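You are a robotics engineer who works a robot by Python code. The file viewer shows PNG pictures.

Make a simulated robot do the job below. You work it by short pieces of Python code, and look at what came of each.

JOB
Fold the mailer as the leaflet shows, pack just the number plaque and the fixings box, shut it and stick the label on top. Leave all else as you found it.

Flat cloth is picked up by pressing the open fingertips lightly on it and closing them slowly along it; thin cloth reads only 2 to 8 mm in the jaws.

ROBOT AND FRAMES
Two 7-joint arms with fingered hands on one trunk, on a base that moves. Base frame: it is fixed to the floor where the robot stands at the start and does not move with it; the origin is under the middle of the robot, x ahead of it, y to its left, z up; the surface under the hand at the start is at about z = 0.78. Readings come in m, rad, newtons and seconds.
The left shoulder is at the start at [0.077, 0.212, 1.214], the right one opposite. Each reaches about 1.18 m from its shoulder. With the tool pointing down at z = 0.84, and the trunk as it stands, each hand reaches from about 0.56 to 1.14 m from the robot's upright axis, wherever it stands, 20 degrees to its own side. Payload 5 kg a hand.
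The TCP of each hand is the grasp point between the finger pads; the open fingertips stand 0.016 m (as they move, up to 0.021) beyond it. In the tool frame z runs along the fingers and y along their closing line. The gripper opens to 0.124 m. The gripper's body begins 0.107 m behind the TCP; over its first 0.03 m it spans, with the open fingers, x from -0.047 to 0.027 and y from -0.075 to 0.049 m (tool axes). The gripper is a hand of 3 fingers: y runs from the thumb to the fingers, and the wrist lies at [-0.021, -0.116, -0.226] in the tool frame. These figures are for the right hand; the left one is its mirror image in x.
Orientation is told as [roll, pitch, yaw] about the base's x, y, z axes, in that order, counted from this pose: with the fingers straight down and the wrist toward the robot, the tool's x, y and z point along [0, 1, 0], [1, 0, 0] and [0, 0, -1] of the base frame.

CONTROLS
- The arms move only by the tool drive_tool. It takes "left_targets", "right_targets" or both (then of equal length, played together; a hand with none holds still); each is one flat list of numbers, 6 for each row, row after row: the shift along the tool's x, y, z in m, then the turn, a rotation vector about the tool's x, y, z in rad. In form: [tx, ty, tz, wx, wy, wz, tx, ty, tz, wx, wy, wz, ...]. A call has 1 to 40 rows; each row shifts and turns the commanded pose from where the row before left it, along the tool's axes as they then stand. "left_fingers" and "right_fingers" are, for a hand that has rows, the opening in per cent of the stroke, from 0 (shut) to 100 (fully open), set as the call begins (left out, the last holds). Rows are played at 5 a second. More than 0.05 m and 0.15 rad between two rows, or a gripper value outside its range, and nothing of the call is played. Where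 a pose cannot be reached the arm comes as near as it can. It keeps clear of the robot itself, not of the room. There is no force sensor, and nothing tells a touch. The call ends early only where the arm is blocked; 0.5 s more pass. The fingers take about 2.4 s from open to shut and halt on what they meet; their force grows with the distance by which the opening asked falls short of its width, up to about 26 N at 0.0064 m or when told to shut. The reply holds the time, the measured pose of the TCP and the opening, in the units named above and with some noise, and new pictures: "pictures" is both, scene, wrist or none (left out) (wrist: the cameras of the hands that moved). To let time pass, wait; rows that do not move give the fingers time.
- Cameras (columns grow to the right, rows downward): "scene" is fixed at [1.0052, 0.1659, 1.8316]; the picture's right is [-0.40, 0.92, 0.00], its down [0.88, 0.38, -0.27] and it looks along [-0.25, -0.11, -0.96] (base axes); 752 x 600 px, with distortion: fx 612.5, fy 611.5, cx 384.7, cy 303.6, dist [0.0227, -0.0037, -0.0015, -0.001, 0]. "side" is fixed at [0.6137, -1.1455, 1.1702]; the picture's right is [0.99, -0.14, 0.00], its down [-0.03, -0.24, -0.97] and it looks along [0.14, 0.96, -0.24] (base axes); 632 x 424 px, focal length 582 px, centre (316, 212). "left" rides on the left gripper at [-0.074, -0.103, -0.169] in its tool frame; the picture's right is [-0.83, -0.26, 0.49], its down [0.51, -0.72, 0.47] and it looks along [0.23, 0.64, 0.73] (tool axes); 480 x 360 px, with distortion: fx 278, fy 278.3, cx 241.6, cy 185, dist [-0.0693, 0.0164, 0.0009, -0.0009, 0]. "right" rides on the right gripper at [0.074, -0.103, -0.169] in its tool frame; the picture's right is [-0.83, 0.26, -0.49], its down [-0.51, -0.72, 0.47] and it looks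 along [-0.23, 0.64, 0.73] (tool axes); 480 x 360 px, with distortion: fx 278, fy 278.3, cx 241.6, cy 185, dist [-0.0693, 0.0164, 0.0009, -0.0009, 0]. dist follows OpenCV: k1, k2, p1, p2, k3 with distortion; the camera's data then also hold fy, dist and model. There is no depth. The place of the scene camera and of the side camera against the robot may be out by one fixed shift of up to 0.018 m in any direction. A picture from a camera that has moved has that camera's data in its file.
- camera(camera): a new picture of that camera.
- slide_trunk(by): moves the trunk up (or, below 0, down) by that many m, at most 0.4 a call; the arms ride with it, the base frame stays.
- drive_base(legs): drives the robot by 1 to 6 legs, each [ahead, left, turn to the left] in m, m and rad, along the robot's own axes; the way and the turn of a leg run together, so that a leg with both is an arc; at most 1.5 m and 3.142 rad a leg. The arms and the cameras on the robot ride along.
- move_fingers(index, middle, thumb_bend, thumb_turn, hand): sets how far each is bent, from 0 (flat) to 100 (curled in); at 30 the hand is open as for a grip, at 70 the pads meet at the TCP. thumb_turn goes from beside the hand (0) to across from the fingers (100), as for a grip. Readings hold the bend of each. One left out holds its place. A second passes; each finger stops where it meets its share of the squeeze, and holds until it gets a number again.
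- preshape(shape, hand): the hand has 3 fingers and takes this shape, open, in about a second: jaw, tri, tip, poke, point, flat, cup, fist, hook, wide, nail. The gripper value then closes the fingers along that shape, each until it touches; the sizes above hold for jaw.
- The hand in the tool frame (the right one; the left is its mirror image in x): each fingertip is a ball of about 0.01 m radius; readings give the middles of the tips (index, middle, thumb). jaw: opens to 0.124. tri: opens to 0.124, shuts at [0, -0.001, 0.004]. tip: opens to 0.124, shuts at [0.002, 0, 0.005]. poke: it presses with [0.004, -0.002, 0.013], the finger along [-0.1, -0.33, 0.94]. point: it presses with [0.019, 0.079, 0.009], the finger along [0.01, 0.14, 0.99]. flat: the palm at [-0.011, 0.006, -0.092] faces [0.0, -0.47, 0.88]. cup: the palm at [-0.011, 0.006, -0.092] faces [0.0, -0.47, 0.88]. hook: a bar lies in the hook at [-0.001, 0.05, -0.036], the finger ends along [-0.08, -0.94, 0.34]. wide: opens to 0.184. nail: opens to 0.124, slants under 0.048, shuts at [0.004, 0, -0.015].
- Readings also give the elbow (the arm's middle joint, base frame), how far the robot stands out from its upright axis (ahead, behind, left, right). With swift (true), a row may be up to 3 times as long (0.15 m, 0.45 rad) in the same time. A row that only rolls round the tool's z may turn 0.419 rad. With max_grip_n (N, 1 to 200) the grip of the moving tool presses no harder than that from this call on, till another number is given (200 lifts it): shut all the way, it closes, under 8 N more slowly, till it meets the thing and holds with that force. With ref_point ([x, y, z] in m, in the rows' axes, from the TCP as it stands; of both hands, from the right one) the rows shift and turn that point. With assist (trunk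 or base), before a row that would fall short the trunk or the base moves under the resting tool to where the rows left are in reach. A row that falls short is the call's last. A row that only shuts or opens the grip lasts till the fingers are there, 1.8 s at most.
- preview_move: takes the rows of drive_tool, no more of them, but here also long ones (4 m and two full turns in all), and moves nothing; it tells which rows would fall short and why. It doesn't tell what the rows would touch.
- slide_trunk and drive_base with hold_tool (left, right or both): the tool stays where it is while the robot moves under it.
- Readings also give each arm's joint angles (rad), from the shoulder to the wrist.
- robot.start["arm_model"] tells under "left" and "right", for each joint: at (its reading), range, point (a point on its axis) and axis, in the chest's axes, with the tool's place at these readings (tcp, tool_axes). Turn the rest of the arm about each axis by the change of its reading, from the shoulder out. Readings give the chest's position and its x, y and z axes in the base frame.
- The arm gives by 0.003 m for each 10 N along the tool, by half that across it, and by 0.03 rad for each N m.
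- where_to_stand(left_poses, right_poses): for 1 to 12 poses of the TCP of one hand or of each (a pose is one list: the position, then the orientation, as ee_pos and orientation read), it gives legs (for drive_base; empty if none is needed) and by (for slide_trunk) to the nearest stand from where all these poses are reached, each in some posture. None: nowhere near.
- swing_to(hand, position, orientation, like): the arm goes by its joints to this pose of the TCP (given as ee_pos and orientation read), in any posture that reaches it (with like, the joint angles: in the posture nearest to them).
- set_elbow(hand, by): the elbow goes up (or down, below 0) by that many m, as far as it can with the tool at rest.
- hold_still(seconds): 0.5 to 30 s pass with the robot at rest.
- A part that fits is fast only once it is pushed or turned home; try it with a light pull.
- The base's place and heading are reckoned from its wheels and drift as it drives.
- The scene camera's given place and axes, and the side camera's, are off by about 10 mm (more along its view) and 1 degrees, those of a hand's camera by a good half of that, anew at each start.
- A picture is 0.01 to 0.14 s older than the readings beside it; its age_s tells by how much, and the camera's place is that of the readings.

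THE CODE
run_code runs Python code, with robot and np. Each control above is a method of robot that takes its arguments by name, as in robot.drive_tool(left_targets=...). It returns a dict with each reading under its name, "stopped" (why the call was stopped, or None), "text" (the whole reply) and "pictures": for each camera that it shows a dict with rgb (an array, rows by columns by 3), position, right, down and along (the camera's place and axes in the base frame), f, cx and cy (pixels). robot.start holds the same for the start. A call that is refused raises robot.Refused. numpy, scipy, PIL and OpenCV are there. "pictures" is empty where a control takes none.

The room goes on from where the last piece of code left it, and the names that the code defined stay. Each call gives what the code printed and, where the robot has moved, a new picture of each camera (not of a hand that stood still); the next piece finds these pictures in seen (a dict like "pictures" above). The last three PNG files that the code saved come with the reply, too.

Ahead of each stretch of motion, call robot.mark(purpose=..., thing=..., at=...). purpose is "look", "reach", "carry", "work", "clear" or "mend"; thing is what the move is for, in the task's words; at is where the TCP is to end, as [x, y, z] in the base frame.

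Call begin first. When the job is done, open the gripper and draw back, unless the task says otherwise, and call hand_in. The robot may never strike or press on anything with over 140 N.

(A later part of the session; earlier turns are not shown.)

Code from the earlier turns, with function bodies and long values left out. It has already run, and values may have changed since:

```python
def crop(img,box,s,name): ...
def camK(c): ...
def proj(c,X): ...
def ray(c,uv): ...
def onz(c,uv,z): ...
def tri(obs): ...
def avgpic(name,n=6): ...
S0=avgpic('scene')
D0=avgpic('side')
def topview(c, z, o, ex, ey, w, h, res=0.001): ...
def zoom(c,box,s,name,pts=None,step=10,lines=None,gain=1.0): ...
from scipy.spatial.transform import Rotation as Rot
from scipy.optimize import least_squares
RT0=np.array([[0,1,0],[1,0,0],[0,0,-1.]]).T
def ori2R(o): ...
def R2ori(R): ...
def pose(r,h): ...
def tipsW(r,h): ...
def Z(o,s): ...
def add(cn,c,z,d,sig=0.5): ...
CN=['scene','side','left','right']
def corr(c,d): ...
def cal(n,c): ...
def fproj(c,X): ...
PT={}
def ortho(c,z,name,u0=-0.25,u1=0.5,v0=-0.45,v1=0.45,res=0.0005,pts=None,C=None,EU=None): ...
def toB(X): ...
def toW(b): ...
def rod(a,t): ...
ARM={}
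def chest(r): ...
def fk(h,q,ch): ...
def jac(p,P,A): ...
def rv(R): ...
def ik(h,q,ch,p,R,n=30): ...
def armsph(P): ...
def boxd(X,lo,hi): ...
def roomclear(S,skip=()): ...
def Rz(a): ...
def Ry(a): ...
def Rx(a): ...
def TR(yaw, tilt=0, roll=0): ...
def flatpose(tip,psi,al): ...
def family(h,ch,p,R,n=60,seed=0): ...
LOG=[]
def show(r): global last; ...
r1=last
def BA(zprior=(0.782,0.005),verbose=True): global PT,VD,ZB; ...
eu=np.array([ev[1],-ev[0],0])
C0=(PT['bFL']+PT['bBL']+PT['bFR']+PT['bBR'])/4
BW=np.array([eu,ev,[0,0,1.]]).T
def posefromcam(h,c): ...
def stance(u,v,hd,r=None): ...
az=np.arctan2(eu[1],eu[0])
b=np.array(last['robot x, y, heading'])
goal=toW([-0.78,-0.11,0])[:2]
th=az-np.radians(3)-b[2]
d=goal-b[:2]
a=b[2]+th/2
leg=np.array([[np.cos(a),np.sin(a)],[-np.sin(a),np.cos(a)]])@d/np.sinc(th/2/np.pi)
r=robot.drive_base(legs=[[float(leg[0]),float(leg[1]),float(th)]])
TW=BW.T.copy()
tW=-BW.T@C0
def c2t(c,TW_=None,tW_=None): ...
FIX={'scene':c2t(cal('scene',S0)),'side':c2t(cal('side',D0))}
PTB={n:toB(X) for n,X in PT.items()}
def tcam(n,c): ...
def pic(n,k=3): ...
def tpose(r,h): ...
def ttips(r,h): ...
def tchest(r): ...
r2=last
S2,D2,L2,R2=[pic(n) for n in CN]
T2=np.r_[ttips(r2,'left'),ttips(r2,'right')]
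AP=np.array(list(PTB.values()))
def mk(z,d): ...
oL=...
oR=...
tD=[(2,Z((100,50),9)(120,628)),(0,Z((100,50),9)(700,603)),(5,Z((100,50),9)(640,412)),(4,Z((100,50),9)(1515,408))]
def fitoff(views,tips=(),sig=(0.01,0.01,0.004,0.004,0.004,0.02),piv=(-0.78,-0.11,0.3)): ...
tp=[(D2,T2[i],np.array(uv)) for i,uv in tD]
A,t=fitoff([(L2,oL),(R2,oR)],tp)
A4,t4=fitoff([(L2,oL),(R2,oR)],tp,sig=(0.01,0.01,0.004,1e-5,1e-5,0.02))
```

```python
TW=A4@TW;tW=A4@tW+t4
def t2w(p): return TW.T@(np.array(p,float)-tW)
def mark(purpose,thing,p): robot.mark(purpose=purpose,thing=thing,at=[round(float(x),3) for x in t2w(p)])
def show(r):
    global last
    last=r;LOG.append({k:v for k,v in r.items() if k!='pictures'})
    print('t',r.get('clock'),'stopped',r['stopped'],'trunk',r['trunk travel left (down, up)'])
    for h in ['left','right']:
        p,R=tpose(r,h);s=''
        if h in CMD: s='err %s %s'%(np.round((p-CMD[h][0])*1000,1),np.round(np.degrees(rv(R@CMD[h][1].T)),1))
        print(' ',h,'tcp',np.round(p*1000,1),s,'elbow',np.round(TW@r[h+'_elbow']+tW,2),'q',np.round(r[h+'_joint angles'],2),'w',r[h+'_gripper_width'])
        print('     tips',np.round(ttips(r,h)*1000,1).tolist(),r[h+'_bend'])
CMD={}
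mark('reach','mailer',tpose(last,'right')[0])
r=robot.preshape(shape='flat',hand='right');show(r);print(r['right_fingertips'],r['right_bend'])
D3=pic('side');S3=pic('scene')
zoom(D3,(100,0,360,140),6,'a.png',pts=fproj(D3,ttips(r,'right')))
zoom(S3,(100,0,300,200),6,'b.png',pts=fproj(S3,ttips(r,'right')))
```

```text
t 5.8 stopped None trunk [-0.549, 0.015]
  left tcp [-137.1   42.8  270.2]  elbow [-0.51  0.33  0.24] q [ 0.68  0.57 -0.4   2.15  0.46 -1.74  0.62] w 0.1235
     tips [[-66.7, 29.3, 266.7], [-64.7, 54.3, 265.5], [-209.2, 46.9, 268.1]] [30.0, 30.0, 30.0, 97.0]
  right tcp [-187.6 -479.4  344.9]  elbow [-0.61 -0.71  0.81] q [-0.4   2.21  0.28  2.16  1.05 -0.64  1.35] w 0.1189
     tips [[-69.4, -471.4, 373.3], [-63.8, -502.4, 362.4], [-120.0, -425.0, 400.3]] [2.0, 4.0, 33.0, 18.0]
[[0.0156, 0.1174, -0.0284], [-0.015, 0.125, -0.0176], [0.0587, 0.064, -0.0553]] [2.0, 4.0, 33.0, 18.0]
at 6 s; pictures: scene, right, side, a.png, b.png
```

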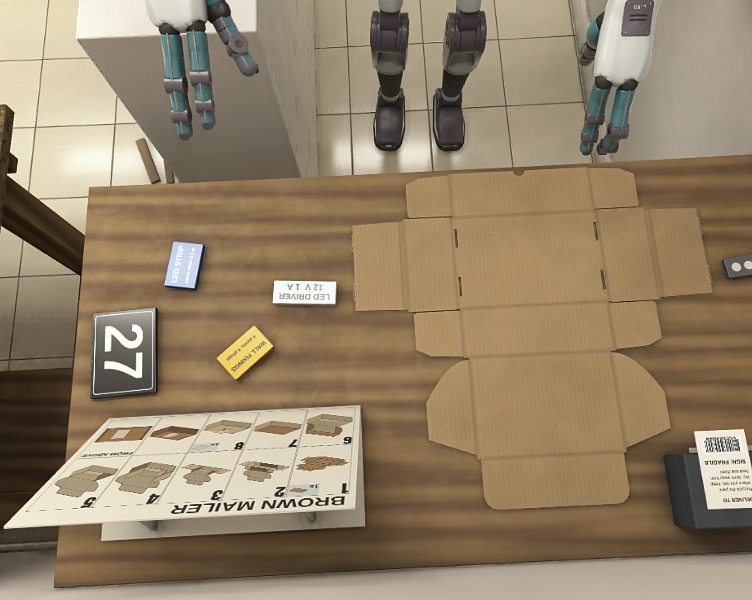

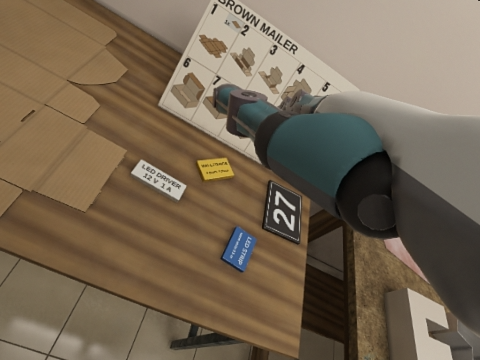

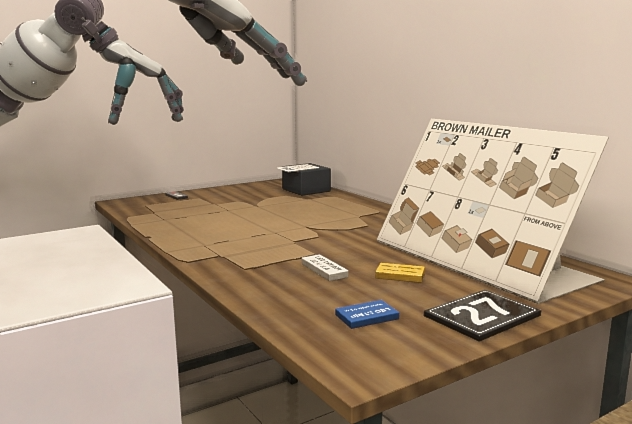

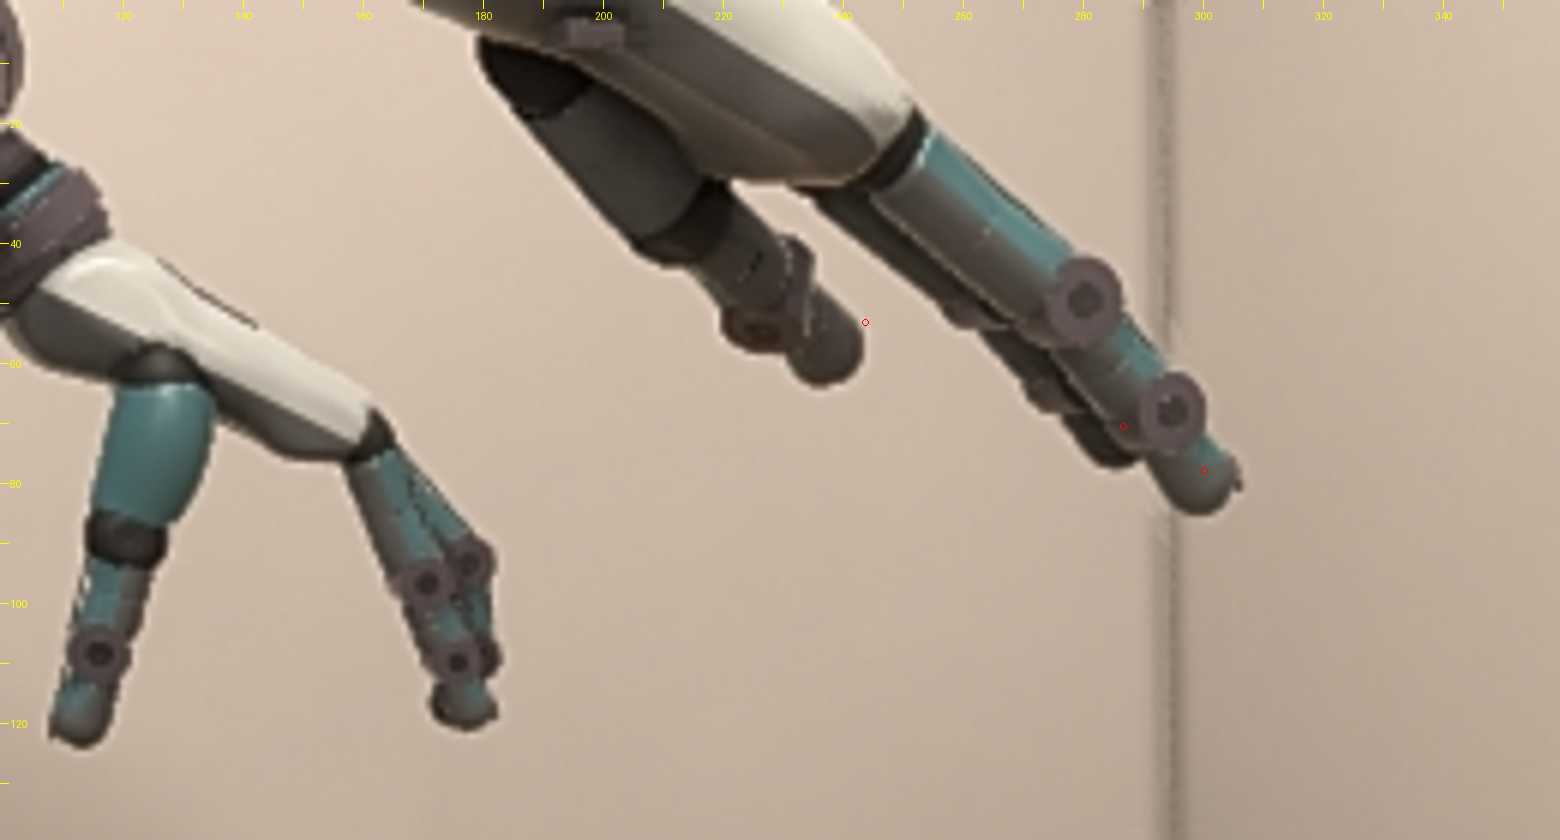

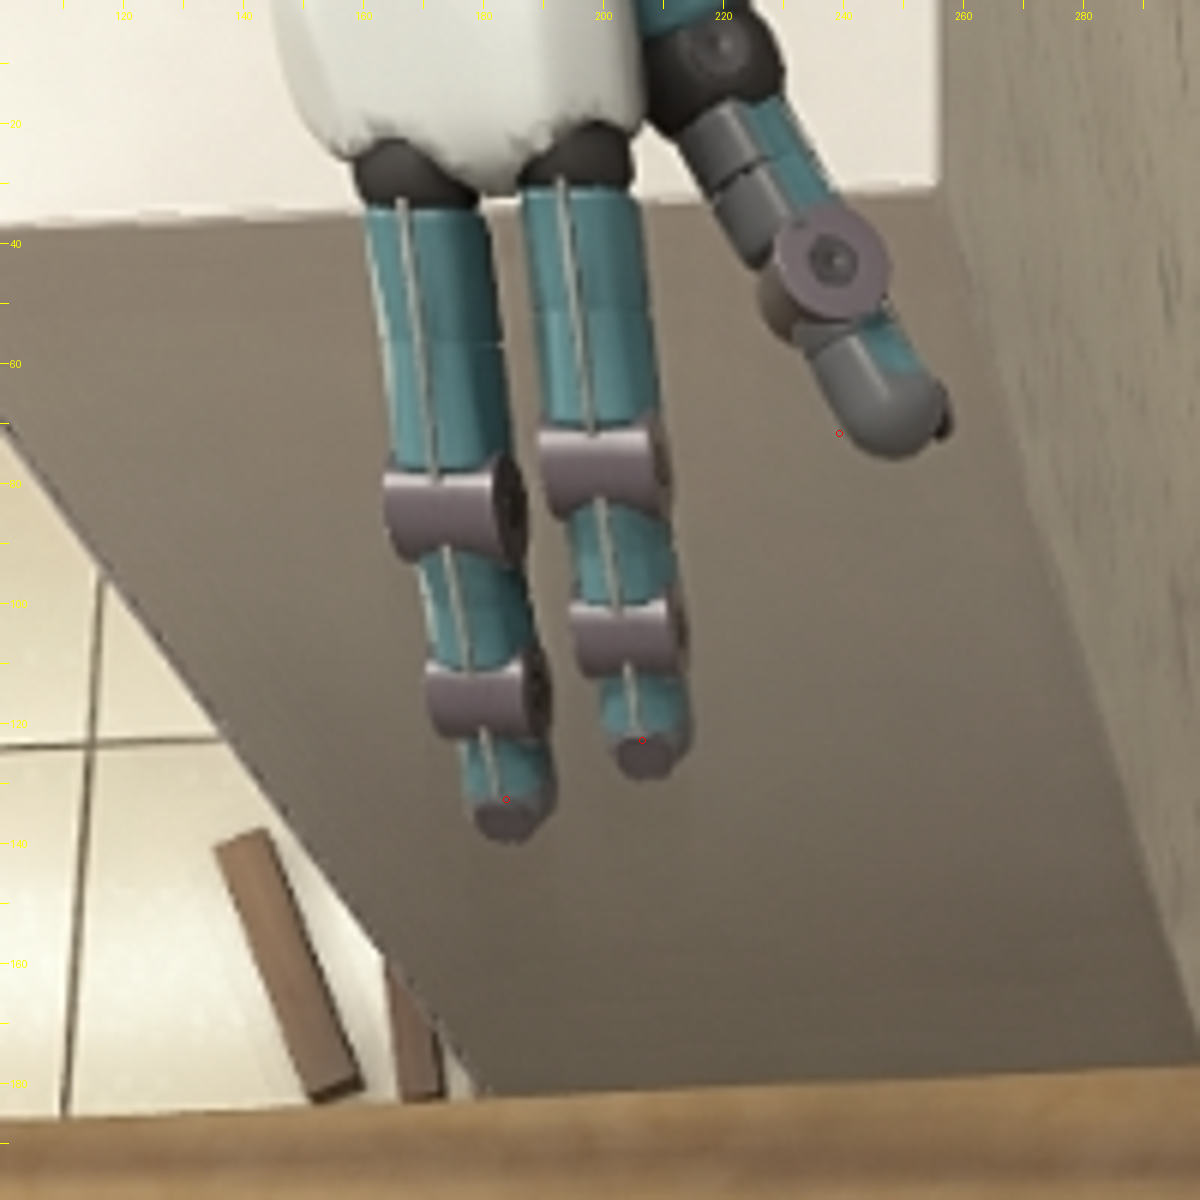

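```python
from scipy.spatial.transform import Slerp
# ---------- mailer model
def panels(B):
    g=lambda k:B.get(k,0.0)
    def H(R,t): M=np.eye(4);M[:3,:3]=R;M[:3,3]=t;return M
    def hinge(p,ax,a): R=rod(np.array(ax,float),np.radians(a));p=np.array(p,float)/1000;return H(R,p-R@p)
    M0=H(Rz(g('yaw'))@Ry(g('pitch'))@Rx(g('roll')),[g('u'),g('v'),g('z')-0.001])
    out={}
    def put(n,M,pts): P=np.c_[np.array(pts,float)/1000,np.zeros(len(pts))];out[n]=(P@M[:3,:3].T+M[:3,3],M)
    put('base',M0,[(-86.3,-132.5),(86.3,-132.5),(86.3,132.5),(-86.3,132.5)])
    for n,s in[('F',-1),('B',1)]:
        M=M0@hinge((s*86.3,0,0),(0,-s,0),g(n));put(n,M,[(s*86.3,-129.7),(s*174.5,-129.7),(s*174.5,129.7),(s*86.3,129.7)])
        for m,t in[('L',1),('R',-1)]:
            put('e'+n+m,M@hinge((0,t*129.7,0),(t,0,0),g('e'+n+m)),[(s*90,t*129.7),(s*90,t*209),(s*93,t*212),(s*156,t*212),(s*168.5,t*187),(s*172.5,t*129.7)])
    ML=M@hinge((174.5,0,0),(0,-1,0),g('lid'));put('lid',ML,[(174.5,-121),(343.5,-121),(343.5,121),(174.5,121)])
    put('tuck',ML@hinge((343.5,0,0),(0,-1,0),g('tuck')),[(343.5,-118),(408,-118),(420,-112),(424.5,-100),(424.5,100),(420,112),(408,118),(343.5,118)])
    for m,t in[('L',1),('R',-1)]:
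        put('w'+m,ML@hinge((0,t*121,0),(t,0,0),g('w'+m)),[(178,t*121),(180,t*137),(190,t*155),(212,t*177),(249,t*201),(309,t*201),(337,t*121)])
        M=M0@hinge((0,t*132.7,0),(t,0,0),g('s'+m));put('s'+m,M,[(-87.5,t*132.7),(-87.5,t*220.7),(87.5,t*220.7),(87.5,t*132.7)])
        M=M@hinge((0,t*220.7,0),(t,0,0),g('t'+m));put('t'+m,M,[(-84,t*220.7),(-84,t*228.7),(84,t*228.7),(84,t*220.7)])
        M=M@hinge((0,t*228.7,0),(t,0,0),g('i'+m));put('i'+m,M,[(-84,t*228.7),(-80.5,t*314.3),(80.5,t*314.3),(84,t*228.7)])
    return out
def polyd(X,P,M):
    Y=(X-M[:3,3])@M[:3,:3];Q=((P-M[:3,3])@M[:3,:3])[:,:2];E=np.roll(Q,-1,0)-Q
    D=Y[:,None,:2]-Q[None];t=np.clip((D*E).sum(-1)/(E*E).sum(-1),0,1)
    d=np.linalg.norm(D-t[...,None]*E,axis=-1).min(1);cr=E[None,:,0]*D[...,1]-E[None,:,1]*D[...,0]
    d[(cr>=0).all(1)|(cr<=0).all(1)]=0
    return np.hypot(d,Y[:,2])-0.001
def boxlines(c,B): return [fproj(c,np.r_[P,P[:1]]) for P,M in panels(B).values()]
# ---------- hand model (right hand; left mirrored)
def handsph(h,tips):
    T=np.array(tips,float).copy()
    if h=='left':T[:,0]*=-1
    S=[];N=[]
    def chain(name,a,b,L,out,rs):
        d=b-a;c=np.linalg.norm(d);e=d/c;n=np.array(out,float);n-=e*(n@e);n/=np.linalg.norm(n)
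        sag=np.sqrt(max(0,3*c*(L-c)/8))
        for t,r in zip(np.linspace(0,1,len(rs)),rs): S.append(np.r_[a+d*t+n*sag*4*t*(1-t),r]);N.append(name+('T' if t==1 else ''))
    chain('idx',np.array([.014,.028,-.096]),T[0],0.113,[0,1,-.6],[.013,.011,.011,.011,.011,.011,.011,.011,.010,.010])
    chain('mid',np.array([-.014,.035,-.099]),T[1],0.122,[0,1,-.6],[.013,.011,.011,.011,.011,.011,.011,.011,.010,.010])
    tb=np.array([.008,-.04,-.125]);opp=T[2][0]<0.03
    chain('thb',tb,T[2],0.133,[0,-1,0] if opp else [1,-.3,.2],[.02,.02,.019,.018,.015,.013,.011,.011,.011,.010])
    for t in np.linspace(0,1,6):
        for x in(-.025,-.008,.01): S.append(np.r_[x-0.008*t,.022-.085*t,-.11-.05*t,.018+.006*t]);N.append('palm')
    S.append([.074,-.103,-.169,.02]);N.append('cam');S.append([.03,-.095,-.185,.018]);N.append('cam')
    S.append([-.021,-.083,-.182,.04]);N.append('wrist');S.append([-.021,-.116,-.226,.06]);N.append('wrist')
    S=np.array(S)
    if h=='left':S[:,0]*=-1
    return S,N
def handW(h,p,R,tips): S,N=handsph(h,tips);S=S.copy();S[:,:3]=S[:,:3]@R.T+p;return S,N
def boxclear(S,N,B,thr=0.008):
    o={}
    for k,(P,M) in panels(B).items():
        d=polyd(S[:,:3],P,M)-S[:,3];i=d.argmin()
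        if d[i]<thr:o[k]='%s %.0f'%(N[i],d[i]*1000)
    return o
def sphd(A,B): return (np.linalg.norm(A[:,None,:3]-B[None,:,:3],axis=-1)-A[:,None,3]-B[None,:,3]).min()
# ---------- paths
def path(h,wps,ref=(0,0,0),step=0.04,astep=0.13,start=None,n=None,ease=True,rnd=0.0):
    ref=np.array(ref,float);p0,R0=CMD[h] if start is None else start
    Ps=[p0+R0@ref];Rs=[R0]
    for p,R in wps: Ps.append(np.array(p,float));Rs.append(Rs[-1] if R is None else R)
    Ps=np.array(Ps);Tc=np.array([p-R@ref for p,R in zip(Ps,Rs)])
    dt=[max(np.linalg.norm(Ps[i+1]-Ps[i])/step,np.linalg.norm(Tc[i+1]-Tc[i])/0.043,np.linalg.norm(rv(Rs[i+1]@Rs[i].T))/astep,1e-6) for i in range(len(Ps)-1)]
    ts=np.r_[0,np.cumsum(dt)];Tt=ts[-1]
    if n is None: n=max(1,int(np.ceil(Tt+(1 if ease and Tt>2 else 0))))
    w=np.ones(n)
    if ease and n>3: w[0]=w[-1]=0.5
    s=np.minimum(np.cumsum(w)/w.sum()*Tt,Tt);sl=Slerp(ts,Rot.from_matrix(np.array(Rs)))
    out=[]
    for k,x in enumerate(s):
        R=sl(x).as_matrix();r_=min(rnd,x,Tt-x)
        p=np.mean([[np.interp(x+o,ts,Ps[:,j]) for j in range(3)] for o in np.linspace(-r_,r_,5)],0);out.append((p-R@ref,R))
    return out
def rows(start,poses):
    p0,R0=start;o=[]
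    for p,R in poses: o+=list(R0.T@(p-p0))+list(rv(R0.T@R));p0,R0=p,R
    return [float(x) for x in o]
def simarm(h,poses,q=None,tips=None,B=None,other=None,every=1,quiet=False):
    q=np.array(last[h+'_joint angles']) if q is None else q;ch=tchest(last);tips=last[h+'_fingertips'] if tips is None else tips;lim=ARM[h]['lim']
    for i,(p,R) in enumerate(poses):
        q,e=ik(h,q,ch,p,R);P=fk(h,q,ch)[2];SA=armsph(P);SH,N=handW(h,p,R,tips)
        if not quiet and (i%every==0 or i==len(poses)-1):
            ra=roomclear(SA);rh=roomclear(SH);s='%2d e%.0f el%s lim%.2f arm %.0f %s hand %.0f %s'%(i,e*1000,np.round(P[3],2),np.minimum(q-lim[:,0],lim[:,1]-q).min(),ra[0]*1000,ra[1],rh[0]*1000,rh[1])
            S=np.r_[SH,SA]
            if other is not None: s+=' other %.0f'%(sphd(S,other[i] if isinstance(other,list) else other)*1000)
            if B is not None: s+=' '+str(boxclear(S,N+['arm']*len(SA),B[i] if isinstance(B,list) else B))
            print(s)
    return q
def bodyS(h,r=None):
    r=last if r is None else r;p,R=tpose(r,h)
    return np.r_[handW(h,p,R,r[h+'_fingertips'])[0],armsph(fk(h,r[h+'_joint angles'],tchest(r))[2])]
def run(left=None,right=None,lf=None,rf=None,quiet=False,**kw):
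    a={};n=max(len(x) for x in(left,right) if x)
    for h,P,f in(('left',left,lf),('right',right,rf)):
        if not P and f is None: continue
        P=list(P) if P else [CMD[h]];P+= [P[-1]]*(n-len(P));a[h+'_targets']=rows(CMD[h],P)
        if f is not None:a[h+'_fingers']=f
        a['_'+h]=P[-1]
    ends={h:a.pop('_'+h) for h in('left','right') if '_'+h in a}
    r=robot.drive_tool(**a,**kw);CMD.update(ends)
    if quiet and not r['stopped']:
        global last;last=r;LOG.append({k:v for k,v in r.items() if k!='pictures'})
    else: show(r)
    if r['stopped']: print('STOPPED',r['text'][:600])
    return r
def cmdtips(h):
    r=robot.preview_move(**{h+'_targets':[0,0,0,0,0,0]})
    k=[k for k in r if 'fingertips at' in k][0];return np.array(r[k])@TW.T+tW
for h in['left','right']:
    CMD[h]=tpose(last,h);print(cmdtips(h)*1000,ttips(last,h)*1000)
BOX=dict(u=0,v=0,yaw=0)
FT=np.array([-0.015,0.1255,-0.018])
def FR(psi,al,roll=0): return Rz(psi)@Ry(al)@Rx(roll)@Ry(-42)@RT0
print(FR(0,0)@np.array([0,np.sin(np.radians(48)),np.cos(np.radians(48))]))
PL=path('left',[((-0.034,0,0.06),TR(0)),((-0.034,0,0.028),None)],rnd=0.7)
q=simarm('left',PL+path('left',[((-0.034,0,0.014),None),((-0.17,0,0.014),None)],start=PL[-1]),B=BOX);print(q)
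R=FR(75,25);p=np.array([0,-0.29,0.12])-R@FT
F=[f for f in family('right',tchest(last),p,R,150) if f[2][1]<1.57 and f[2][5]<0]
for f in sorted(F,key=lambda f:f[3][2]):print(np.round(f[3],2),np.round(f[2],2),round(f[0][0],2),round(f[1],2))
```

```text
[[ -68.1818   29.7986  265.1786]
 [ -66.4393   54.4353  264.1786]
 [-210.3325   47.5243  267.1786]] [[ -66.6571   29.261   266.7497]
 [ -64.7113   54.2887  265.4501]
 [-209.2448   46.8722  268.1063]]
[[ -71.0804 -472.5813  372.1787]
 [ -64.6492 -503.3163  361.1787]
 [-119.399  -427.4779  399.1787]] [[ -69.4492 -471.3852  373.3099]
 [ -63.808  -502.3847  362.4487]
 [-120.0054 -425.0322  400.296 ]]
[1. 0. 0.]
 0 e0 el[-0.51  0.33  0.24] lim0.31 arm 74 wallL hand 240 table {}
 1 e0 el[-0.51  0.32  0.23] lim0.38 arm 83 wallL hand 206 table {}
 2 e0 el[-0.52  0.31  0.22] lim0.44 arm 93 wallL hand 172 table {}
 3 e0 el[-0.52  0.3   0.21] lim0.51 arm 104 wallL hand 138 table {}
 4 e0 el[-0.52  0.28  0.21] lim0.58 arm 117 wallL hand 104 table {}
 5 e0 el[-0.52  0.27  0.2 ] lim0.65 arm 131 wallL hand 70 table {}
 6 e0 el[-0.52  0.26  0.2 ] lim0.72 arm 142 wallL hand 34 table {}
 7 e0 el[-0.52  0.26  0.19] lim0.76 arm 145 wallL hand 15 table {}
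 8 e0 el[-0.53  0.26  0.19] lim0.78 arm 145 wallL hand 1 table {'base': 'midT -1', 'F': 'thbT 2'}
 9 e0 el[-0.55  0.27  0.18] lim0.75 arm 131 wallL hand 1 table {'base': 'midT -1', 'F': 'thbT 2'}
10 e0 el[-0.58  0.28  0.17] lim0.71 arm 117 wallL hand 1 table {'base': 'midT -1', 'F': 'thbT 6'}
11 e0 el[-0.61  0.3   0.17] lim0.62 arm 105 wallL hand 1 table {'base': 'midT -1', 'F': 'midT 1'}
12 e0 el[-0.62  0.3   0.17] lim0.58 arm 99 wallL hand 1 table {'base': 'midT 5', 'F': 'midT -1'}
[ 0.3729  0.4944 -0.5622  1.9376  0.1041 -1.3171  0.7409]
[-0.48 -0.41  0.21] [ 0.79  0.11  0.31  1.12  0.87 -1.77 -1.52] -0.0 0.24
[-0.5  -0.46  0.22] [ 0.76  0.23  0.11  1.12  1.08 -1.66 -1.45] -0.02 0.35
[-0.5  -0.46  0.22] [ 0.76  0.23  0.1   1.12  1.09 -1.66 -1.44] -0.02 0.35
[-0.5  -0.46  0.22] [ 0.76  0.24  0.09  1.12  1.1  -1.65 -1.44] -0.02 0.36
[-0.5  -0.48  0.22] [ 0.76  0.28  0.02  1.12  1.17 -1.61 -1.42] -0.01 0.4
[-0.5  -0.48  0.22] [ 0.76  0.3  -0.01  1.12  1.19 -1.59 -1.41] -0.01 0.41
[-0.51 -0.52  0.23] [ 0.76  0.39 -0.16  1.12  1.34 -1.5  -1.39] 0.0 0.51
[-0.45 -0.34  0.23] [ 0.87 -0.05  0.62  1.12  0.53 -1.89 -1.68] 0.04 0.11
[-0.51 -0.52  0.24] [ 0.77  0.4  -0.19  1.12  1.36 -1.48 -1.38] 0.0 0.52
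[-0.51 -0.53  0.24] [ 0.78  0.43 -0.24  1.12  1.42 -1.45 -1.38] 0.01 0.56
[-0.51 -0.55  0.25] [ 0.79  0.47 -0.32  1.12  1.48 -1.4  -1.37] 0.02 0.6
[-0.51 -0.57  0.26] [ 0.81  0.52 -0.41  1.12  1.56 -1.36 -1.37] 0.03 0.65
[-0.51 -0.57  0.26] [ 0.81  0.53 -0.42  1.12  1.57 -1.35 -1.37] 0.03 0.66
[-0.51 -0.57  0.27] [ 0.82  0.54 -0.45  1.12  1.6  -1.33 -1.37] 0.04 0.68
[-0.51 -0.57  0.27] [ 0.82  0.54 -0.45  1.12  1.6  -1.33 -1.37] 0.04 0.68
[-0.51 -0.58  0.27] [ 0.83  0.56 -0.5   1.12  1.64 -1.31 -1.37] 0.04 0.7
[-0.51 -0.58  0.28] [ 0.84  0.57 -0.52  1.12  1.66 -1.29 -1.37] 0.05 0.72
[-0.51 -0.6   0.29] [ 0.86  0.61 -0.61  1.12  1.73 -1.25 -1.38] 0.06 0.76
[-0.51 -0.6   0.3 ] [ 0.88  0.63 -0.66  1.12  1.77 -1.22 -1.38] 0.06 0.79
[-0.5  -0.62  0.32] [ 0.94  0.68 -0.81  1.12  1.89 -1.15 -1.4 ] 0.07 0.86
[-0.5  -0.62  0.33] [ 0.96  0.69 -0.85  1.12  1.92 -1.13 -1.41] 0.08 0.88
[-0.5  -0.63  0.33] [ 0.96  0.69 -0.86  1.12  1.93 -1.13 -1.41] 0.08 0.88
[-0.49 -0.64  0.36] [ 1.05  0.74 -1.06  1.12  2.09 -1.05 -1.45] 0.1 0.78
[-0.49 -0.65  0.38] [ 1.11  0.76 -1.19  1.12  2.19 -1.   -1.49] 0.11 0.68
[-0.48 -0.65  0.38] [ 1.14  0.77 -1.25  1.12  2.23 -0.98 -1.5 ] 0.11 0.63
[-0.48 -0.65  0.39] [ 1.18  0.78 -1.32  1.12  2.29 -0.96 -1.53] 0.12 0.57
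[-0.47 -0.66  0.41] [ 1.25  0.79 -1.45  1.12  2.4  -0.92 -1.57] 0.13 0.47
[-0.47 -0.66  0.42] [ 1.26  0.79 -1.48  1.12  2.42 -0.91 -1.58] 0.13 0.44
[-0.32 -0.26  0.44] [ 1.46 -0.26  1.85  1.12 -0.78 -1.81 -2.37] 0.17 0.14
[-0.45 -0.66  0.46] [ 1.42  0.78 -1.78  1.12  2.69 -0.85 -1.71] 0.15 0.18
[-0.45 -0.66  0.47] [ 1.44  0.78 -1.82  1.12  2.73 -0.84 -1.74] 0.15 0.13
[-0.45 -0.66  0.47] [ 1.45  0.78 -1.83  1.12  2.74 -0.84 -1.74] 0.15 0.12
[-0.44 -0.65  0.47] [ 1.46  0.77 -1.85  1.12  2.76 -0.83 -1.75] 0.15 0.1
[-0.44 -0.65  0.47] [ 1.46  0.77 -1.86  1.12  2.77 -0.83 -1.76] 0.15 0.09
[-0.31 -0.28  0.49] [ 1.58 -0.21  2.09  1.12 -1.01 -1.7  -2.45] 0.17 0.19
[-0.3  -0.32  0.53] [ 1.69 -0.13  2.35  1.12 -1.24 -1.56 -2.52] 0.17 0.21
[-0.39 -0.61  0.55] [ 1.74  0.62 -2.49  1.12 -2.82 -0.82 -2.14] 0.17 0.04
[-0.29 -0.35  0.55] [ 1.75 -0.06  2.5   1.12 -1.38 -1.47 -2.54] 0.17 0.06
[-0.39 -0.61  0.56] [ 1.75  0.61 -2.51  1.12 -2.79 -0.83 -2.16] 0.17 0.05
at 6 s; pictures: scene, side
```

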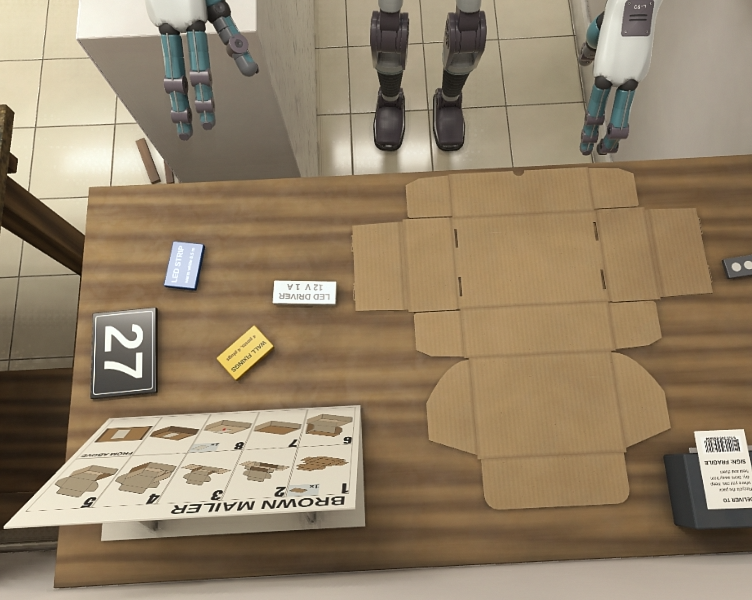

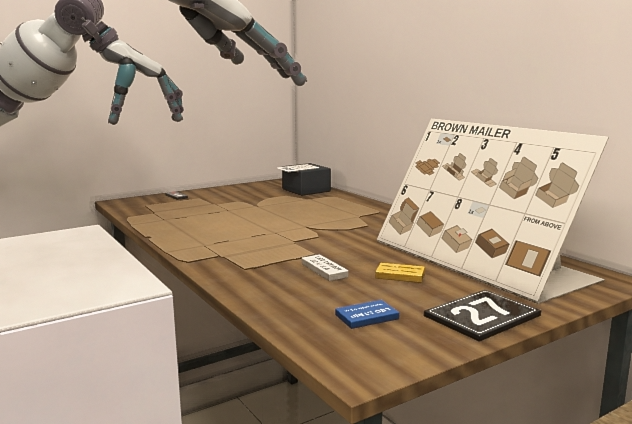

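```python
def getcmd(h):
    def q(sh):
        r=robot.preview_move(**{h+'_targets':list(map(float,sh))+[0,0,0]})
        k=[k for k in r if 'fingertips at' in k][0];return np.array(r[k])
    rng=np.random.default_rng(1);A_=[];B_=[];tp=np.array(last[h+'_fingertips'])
    for ax in range(3):
        for s in(-1,1):
            sh=rng.uniform(-.002,.002,3);sh[ax]+=0.25*s;A_.append(tp[:2]+sh);B_.append(q(sh)[:2])
    A_=np.concatenate(A_);B_=np.concatenate(B_);a=A_.mean(0);b=B_.mean(0)
    U,_,Vt=np.linalg.svd((B_-b).T@(A_-a));R=U@np.diag([1,1,np.linalg.det(U@Vt)])@Vt;p=b-R@a
    return TW@p+tW,TW@R
for h in['left','right']:
    CMD[h]=getcmd(h);p,R=tpose(last,h);print(h,(p-CMD[h][0])*1000,np.degrees(rv(R@CMD[h][1].T)))
R=FR(75,28);p=np.array([0,-0.29,0.2])-R@FT
q0=np.array(last['right_joint angles']);ch=tchest(last)
F=[f for f in family('right',ch,p,R,150) if f[2][1]<1.57 and 0.38<f[3][2]<0.5 and f[3][1]<-0.55]
for f in F[:8]:
    print(np.round(f[3],2),np.round(f[2],2));o=[]
    for s in np.linspace(0,1,9):
        pp,RR,P,A=fk('right',q0+(f[2]-q0)*s,ch);S=np.r_[armsph(P),handW('right',pp,RR,last['right_fingertips'])[0]]
        o.append('%s/%.2f/%.2f'%(np.round(pp,2),roomclear(S)[0],sphd(S,bodyS('left'))))
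    print('   ',' '.join(o))
```

```text
left [ 1.5223 -0.3029  0.9948] [-0.0249 -0.0149  0.0655]
right [0.8694 1.2986 0.8389] [-0.12    0.029  -0.0632]
[-0.49 -0.67  0.42] [ 1.2   0.83 -1.18  1.27 -1.05  1.03  1.85]
    [-0.19 -0.48  0.34]/0.31/0.35 [-0.14 -0.58  0.4 ]/0.35/0.36 [-0.12 -0.66  0.43]/0.34/0.37 [-0.12 -0.7   0.41]/0.29/0.37 [-0.11 -0.69  0.36]/0.23/0.37 [-0.1  -0.64  0.3 ]/0.17/0.37 [-0.08 -0.55  0.24]/0.13/0.36 [-0.06 -0.47  0.18]/0.12/0.36 [-0.04 -0.4   0.15]/0.17/0.31
[-0.47 -0.68  0.48] [ 1.42  0.86 -1.57  1.27 -0.77  0.9   1.73]
    [-0.19 -0.48  0.34]/0.31/0.35 [-0.15 -0.6   0.39]/0.35/0.36 [-0.14 -0.69  0.4 ]/0.33/0.37 [-0.14 -0.72  0.37]/0.27/0.37 [-0.12 -0.71  0.32]/0.20/0.37 [-0.1  -0.64  0.26]/0.14/0.37 [-0.08 -0.54  0.21]/0.11/0.36 [-0.06 -0.45  0.17]/0.13/0.36 [-0.04 -0.4   0.15]/0.19/0.31
[-0.48 -0.68  0.46] [ 1.34  0.86 -1.43  1.27  2.27 -0.94 -1.36]
    [-0.19 -0.48  0.34]/0.31/0.35 [-0.2  -0.62  0.35]/0.31/0.36 [-0.24 -0.71  0.32]/0.27/0.37 [-0.26 -0.75  0.27]/0.21/0.37 [-0.26 -0.73  0.2 ]/0.16/0.37 [-0.23 -0.67  0.15]/0.14/0.37 [-0.17 -0.58  0.12]/0.12/0.36 [-0.11 -0.49  0.12]/0.13/0.36 [-0.04 -0.4   0.15]/0.18/0.31
[-0.49 -0.67  0.41] [ 1.17  0.83 -1.13  1.27 -1.08  1.05  1.87]
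    [-0.19 -0.48  0.34]/0.31/0.35 [-0.14 -0.58  0.4 ]/0.35/0.36 [-0.12 -0.66  0.43]/0.34/0.37 [-0.12 -0.7   0.42]/0.29/0.37 [-0.11 -0.69  0.37]/0.23/0.37 [-0.1  -0.64  0.3 ]/0.18/0.37 [-0.08 -0.56  0.24]/0.13/0.36 [-0.06 -0.47  0.19]/0.12/0.36 [-0.04 -0.4   0.15]/0.16/0.31
[-0.49 -0.68  0.43] [ 1.27  0.85 -1.3   1.27  2.17 -0.99 -1.32]
    [-0.19 -0.48  0.34]/0.31/0.35 [-0.2  -0.62  0.35]/0.32/0.36 [-0.23 -0.71  0.33]/0.28/0.37 [-0.26 -0.75  0.27]/0.22/0.37 [-0.25 -0.74  0.21]/0.17/0.37 [-0.22 -0.68  0.16]/0.14/0.37 [-0.17 -0.6   0.12]/0.12/0.36 [-0.11 -0.5   0.12]/0.13/0.36 [-0.04 -0.4   0.15]/0.18/0.31
[-0.49 -0.68  0.42] [ 1.23  0.84 -1.23  1.27 -1.02  1.01  1.84]
    [-0.19 -0.48  0.34]/0.31/0.35 [-0.14 -0.58  0.4 ]/0.35/0.36 [-0.12 -0.66  0.42]/0.34/0.37 [-0.12 -0.7   0.41]/0.29/0.37 [-0.11 -0.69  0.36]/0.23/0.37 [-0.1  -0.64  0.3 ]/0.17/0.37 [-0.08 -0.55  0.23]/0.13/0.36 [-0.06 -0.46  0.18]/0.12/0.36 [-0.04 -0.4   0.15]/0.17/0.31
[-0.48 -0.68  0.44] [ 1.3   0.85 -1.35  1.27 -0.94  0.97  1.81]
    [-0.19 -0.48  0.34]/0.31/0.35 [-0.14 -0.59  0.4 ]/0.35/0.36 [-0.13 -0.67  0.42]/0.33/0.37 [-0.13 -0.71  0.4 ]/0.28/0.37 [-0.12 -0.7   0.35]/0.22/0.37 [-0.1  -0.64  0.28]/0.16/0.37 [-0.08 -0.55  0.22]/0.12/0.36 [-0.06 -0.46  0.18]/0.13/0.36 [-0.04 -0.4   0.15]/0.18/0.31
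[-0.47 -0.68  0.48] [ 1.44  0.86 -1.59  1.27 -0.76  0.89  1.72]
    [-0.19 -0.48  0.34]/0.31/0.35 [-0.15 -0.6   0.39]/0.35/0.36 [-0.14 -0.69  0.4 ]/0.32/0.37 [-0.14 -0.72  0.37]/0.27/0.37 [-0.13 -0.71  0.32]/0.20/0.37 [-0.1  -0.64  0.26]/0.14/0.37 [-0.08 -0.54  0.21]/0.11/0.36 [-0.06 -0.45  0.17]/0.13/0.36 [-0.04 -0.4   0.15]/0.19/0.31
at 6 s; pictures: scene, side
```

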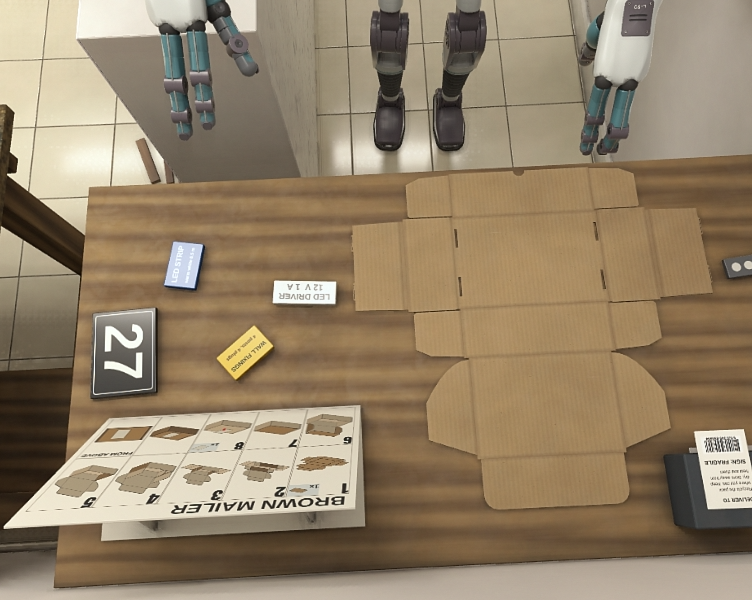

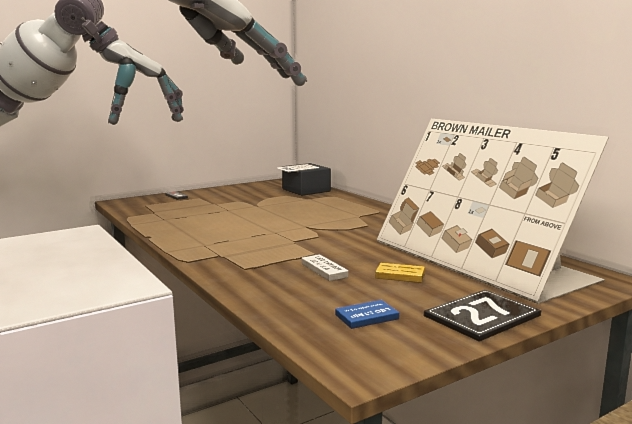

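```python
R=FR(75,28);p=np.array([0,-0.32,0.22])-R@FT
q,e=ik('right',[1.2,0.83,-1.18,1.27,2.09,-1.03,-1.29],tchest(last),p,R);print(q,e)
def swing(h,p,R,like):
    r=robot.swing_to(hand=h,position=[float(x) for x in t2w(p)],orientation=[float(x) for x in R2ori(TW.T@R)],like=[float(x) for x in like])
    CMD[h]=(p,R);show(r);return r
mark('reach','mailer back wall',p)
try:
    r=swing('right',p,R,q);print(r['right_fingertips'])
    c=getcmd('right');print((c[0]-p)*1000,np.degrees(rv(c[1]@R.T)))
except robot.Refused as ex: print('refused',ex)
mark('reach','mailer base',(-0.034,0,0.026))
PL=path('left',[((-0.034,0,0.07),TR(0)),((-0.034,0,0.026),None)],rnd=0.7)
r=run(left=PL,lf=50);print(r['left_fingertips'])
```

```text
[ 1.2176  0.8629 -1.1654  1.2539  2.1107 -1.0798 -1.3068] 4.492058150114239e-06
t 11.8 stopped None trunk [-0.549, 0.015]
  left tcp [-137.4   42.5  270.4] err [ 1.2 -0.6  1.2] [ 0.1 -0.   0.1] elbow [-0.51  0.33  0.24] q [ 0.68  0.57 -0.4   2.15  0.46 -1.74  0.62] w 0.1237
     tips [[-67.0, 29.0, 266.9], [-64.2, 54.1, 264.6], [-209.6, 46.6, 268.3]] [30.0, 30.0, 30.0, 97.0]
  right tcp [ -44.5 -429.3  172.7] err [0.4 0.2 0.5] [ 0.  -0.1 -0.1] elbow [-0.5  -0.68  0.41] q [ 1.17  0.85 -1.08  1.26  2.05 -1.11 -1.28] w 0.0
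     tips [[-32.2, -320.8, 230.8], [1.3, -315.6, 227.6], [-80.0, -364.0, 246.3]] [0.0, 0.0, 70.0, 0.0]
[[0.0163, 0.1188, -0.0302], [-0.0147, 0.1314, -0.0237], [0.0512, 0.07, -0.0584]]
[ 0.4489 -0.2151  0.0219] [-0.0433 -0.0354 -0.0017]
t 13.8 stopped None trunk [-0.549, 0.015]
  left tcp [-33.8  -0.7  28.1] err [ 0.2 -0.7  2.1] [ 0.   0.1 -0.1] elbow [-0.52  0.26  0.19] q [ 0.61  0.4  -0.56  1.62  0.2  -1.25  0.62] w 0.0596
     tips [[6.3, -9.1, 23.3], [6.0, 14.4, 23.6], [-74.8, -0.9, 24.9]] [50.0, 50.0, 51.0, 100.0]
  right tcp [ -44.8 -428.9  173.2] err [0.1 0.6 1. ] [ 0.  -0.1 -0.1] elbow [-0.5  -0.68  0.41] q [ 1.17  0.85 -1.08  1.26  2.05 -1.11 -1.29] w 0.0
     tips [[-32.5, -320.5, 231.3], [1.1, -315.2, 228.1], [-80.3, -363.7, 246.8]] [0.0, 0.0, 70.0, 0.0]
[[-0.0083, 0.0401, 0.0047], [0.0152, 0.0397, 0.0044], [-0.0002, -0.041, 0.0033]]
at 14 s; pictures: scene, right, left, side
```

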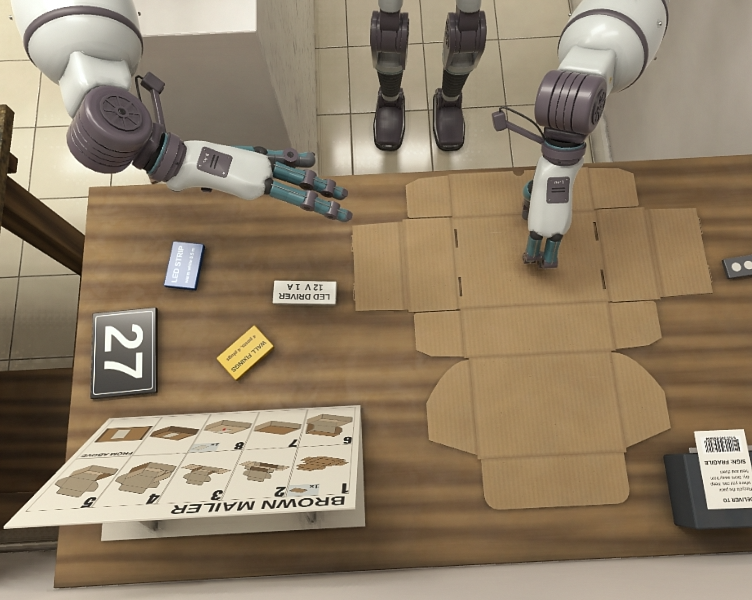

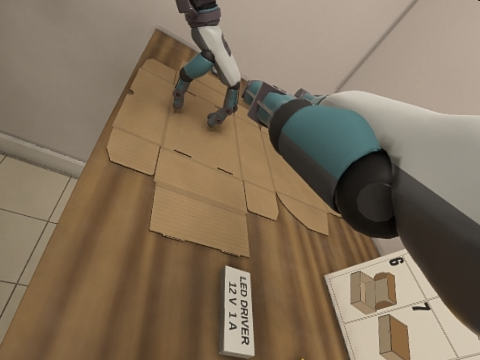

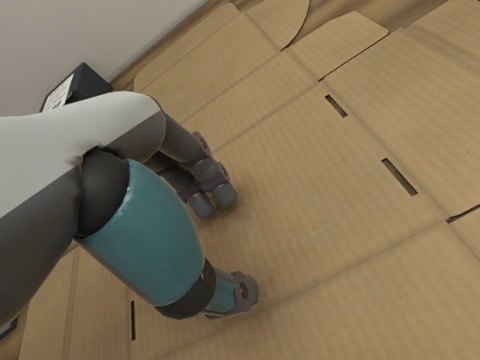

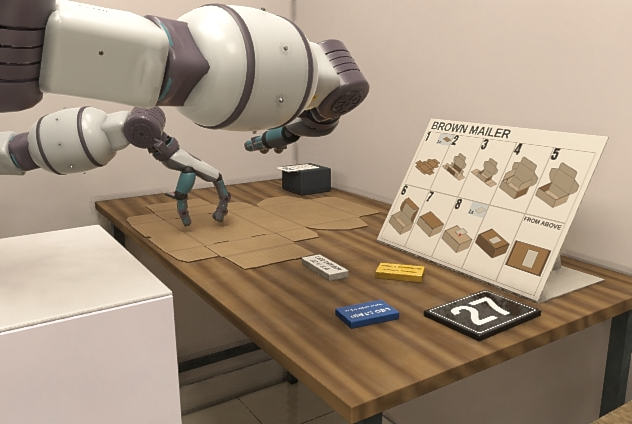

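```python
def FR(psi,al,roll=0): return Rz(psi)@Ry(al)@Rx(roll)@Ry(-38)@RT0
FT=np.array([-0.0147,0.1314,-0.0237])
def over(n,box,s,name,B=None,tips=True,k=2,pts=None,gain=1.0):
    c=pic(n,k);T_=np.r_[ttips(last,'left'),ttips(last,'right')] if tips else np.zeros((0,3))
    if pts is not None:T_=np.r_[T_,np.array(pts)]
    zoom(c,box,s,name,pts=fproj(c,T_) if len(T_) else None,lines=boxlines(c,B) if B is not None else None,gain=gain);return c
L4=over('left',(110,0,480,360),3,'a.png',BOX)
R4=over('right',(90,40,340,290),4,'b.png',BOX)
D4=over('side',(110,150,330,280),6,'c.png',BOX)
mark('reach','mailer base',(-0.034,0,0.010))
Rl=TR(0,0.8)
for z in (0.016,0.0125,0.010):
    r=run(left=[(np.array([-0.034,0,z]),Rl)],quiet=True);p,R=tpose(r,'left');print(z,(p-CMD['left'][0])*1000,np.degrees(rv(R@Rl.T)),ttips(r,'left')[:,2]*1000,r['clock'])
```

```text
0.016 [ 1.037  -0.0014  2.0786] [-0.     -0.0022 -0.0916] [13.9405 14.2349 13.5868] 14.4
0.0125 [ 1.1747 -0.1775  5.0786] [-0.     -0.0022 -0.0916] [13.4405 13.7349 13.0868] 14.7
0.01 [ 0.1902 -0.1525  7.8786] [-0.1132  0.6284 -0.2645] [13.3156 13.0729 14.4564] 15.4
at 15 s; pictures: scene, left, side, a.png, b.png, c.png
```

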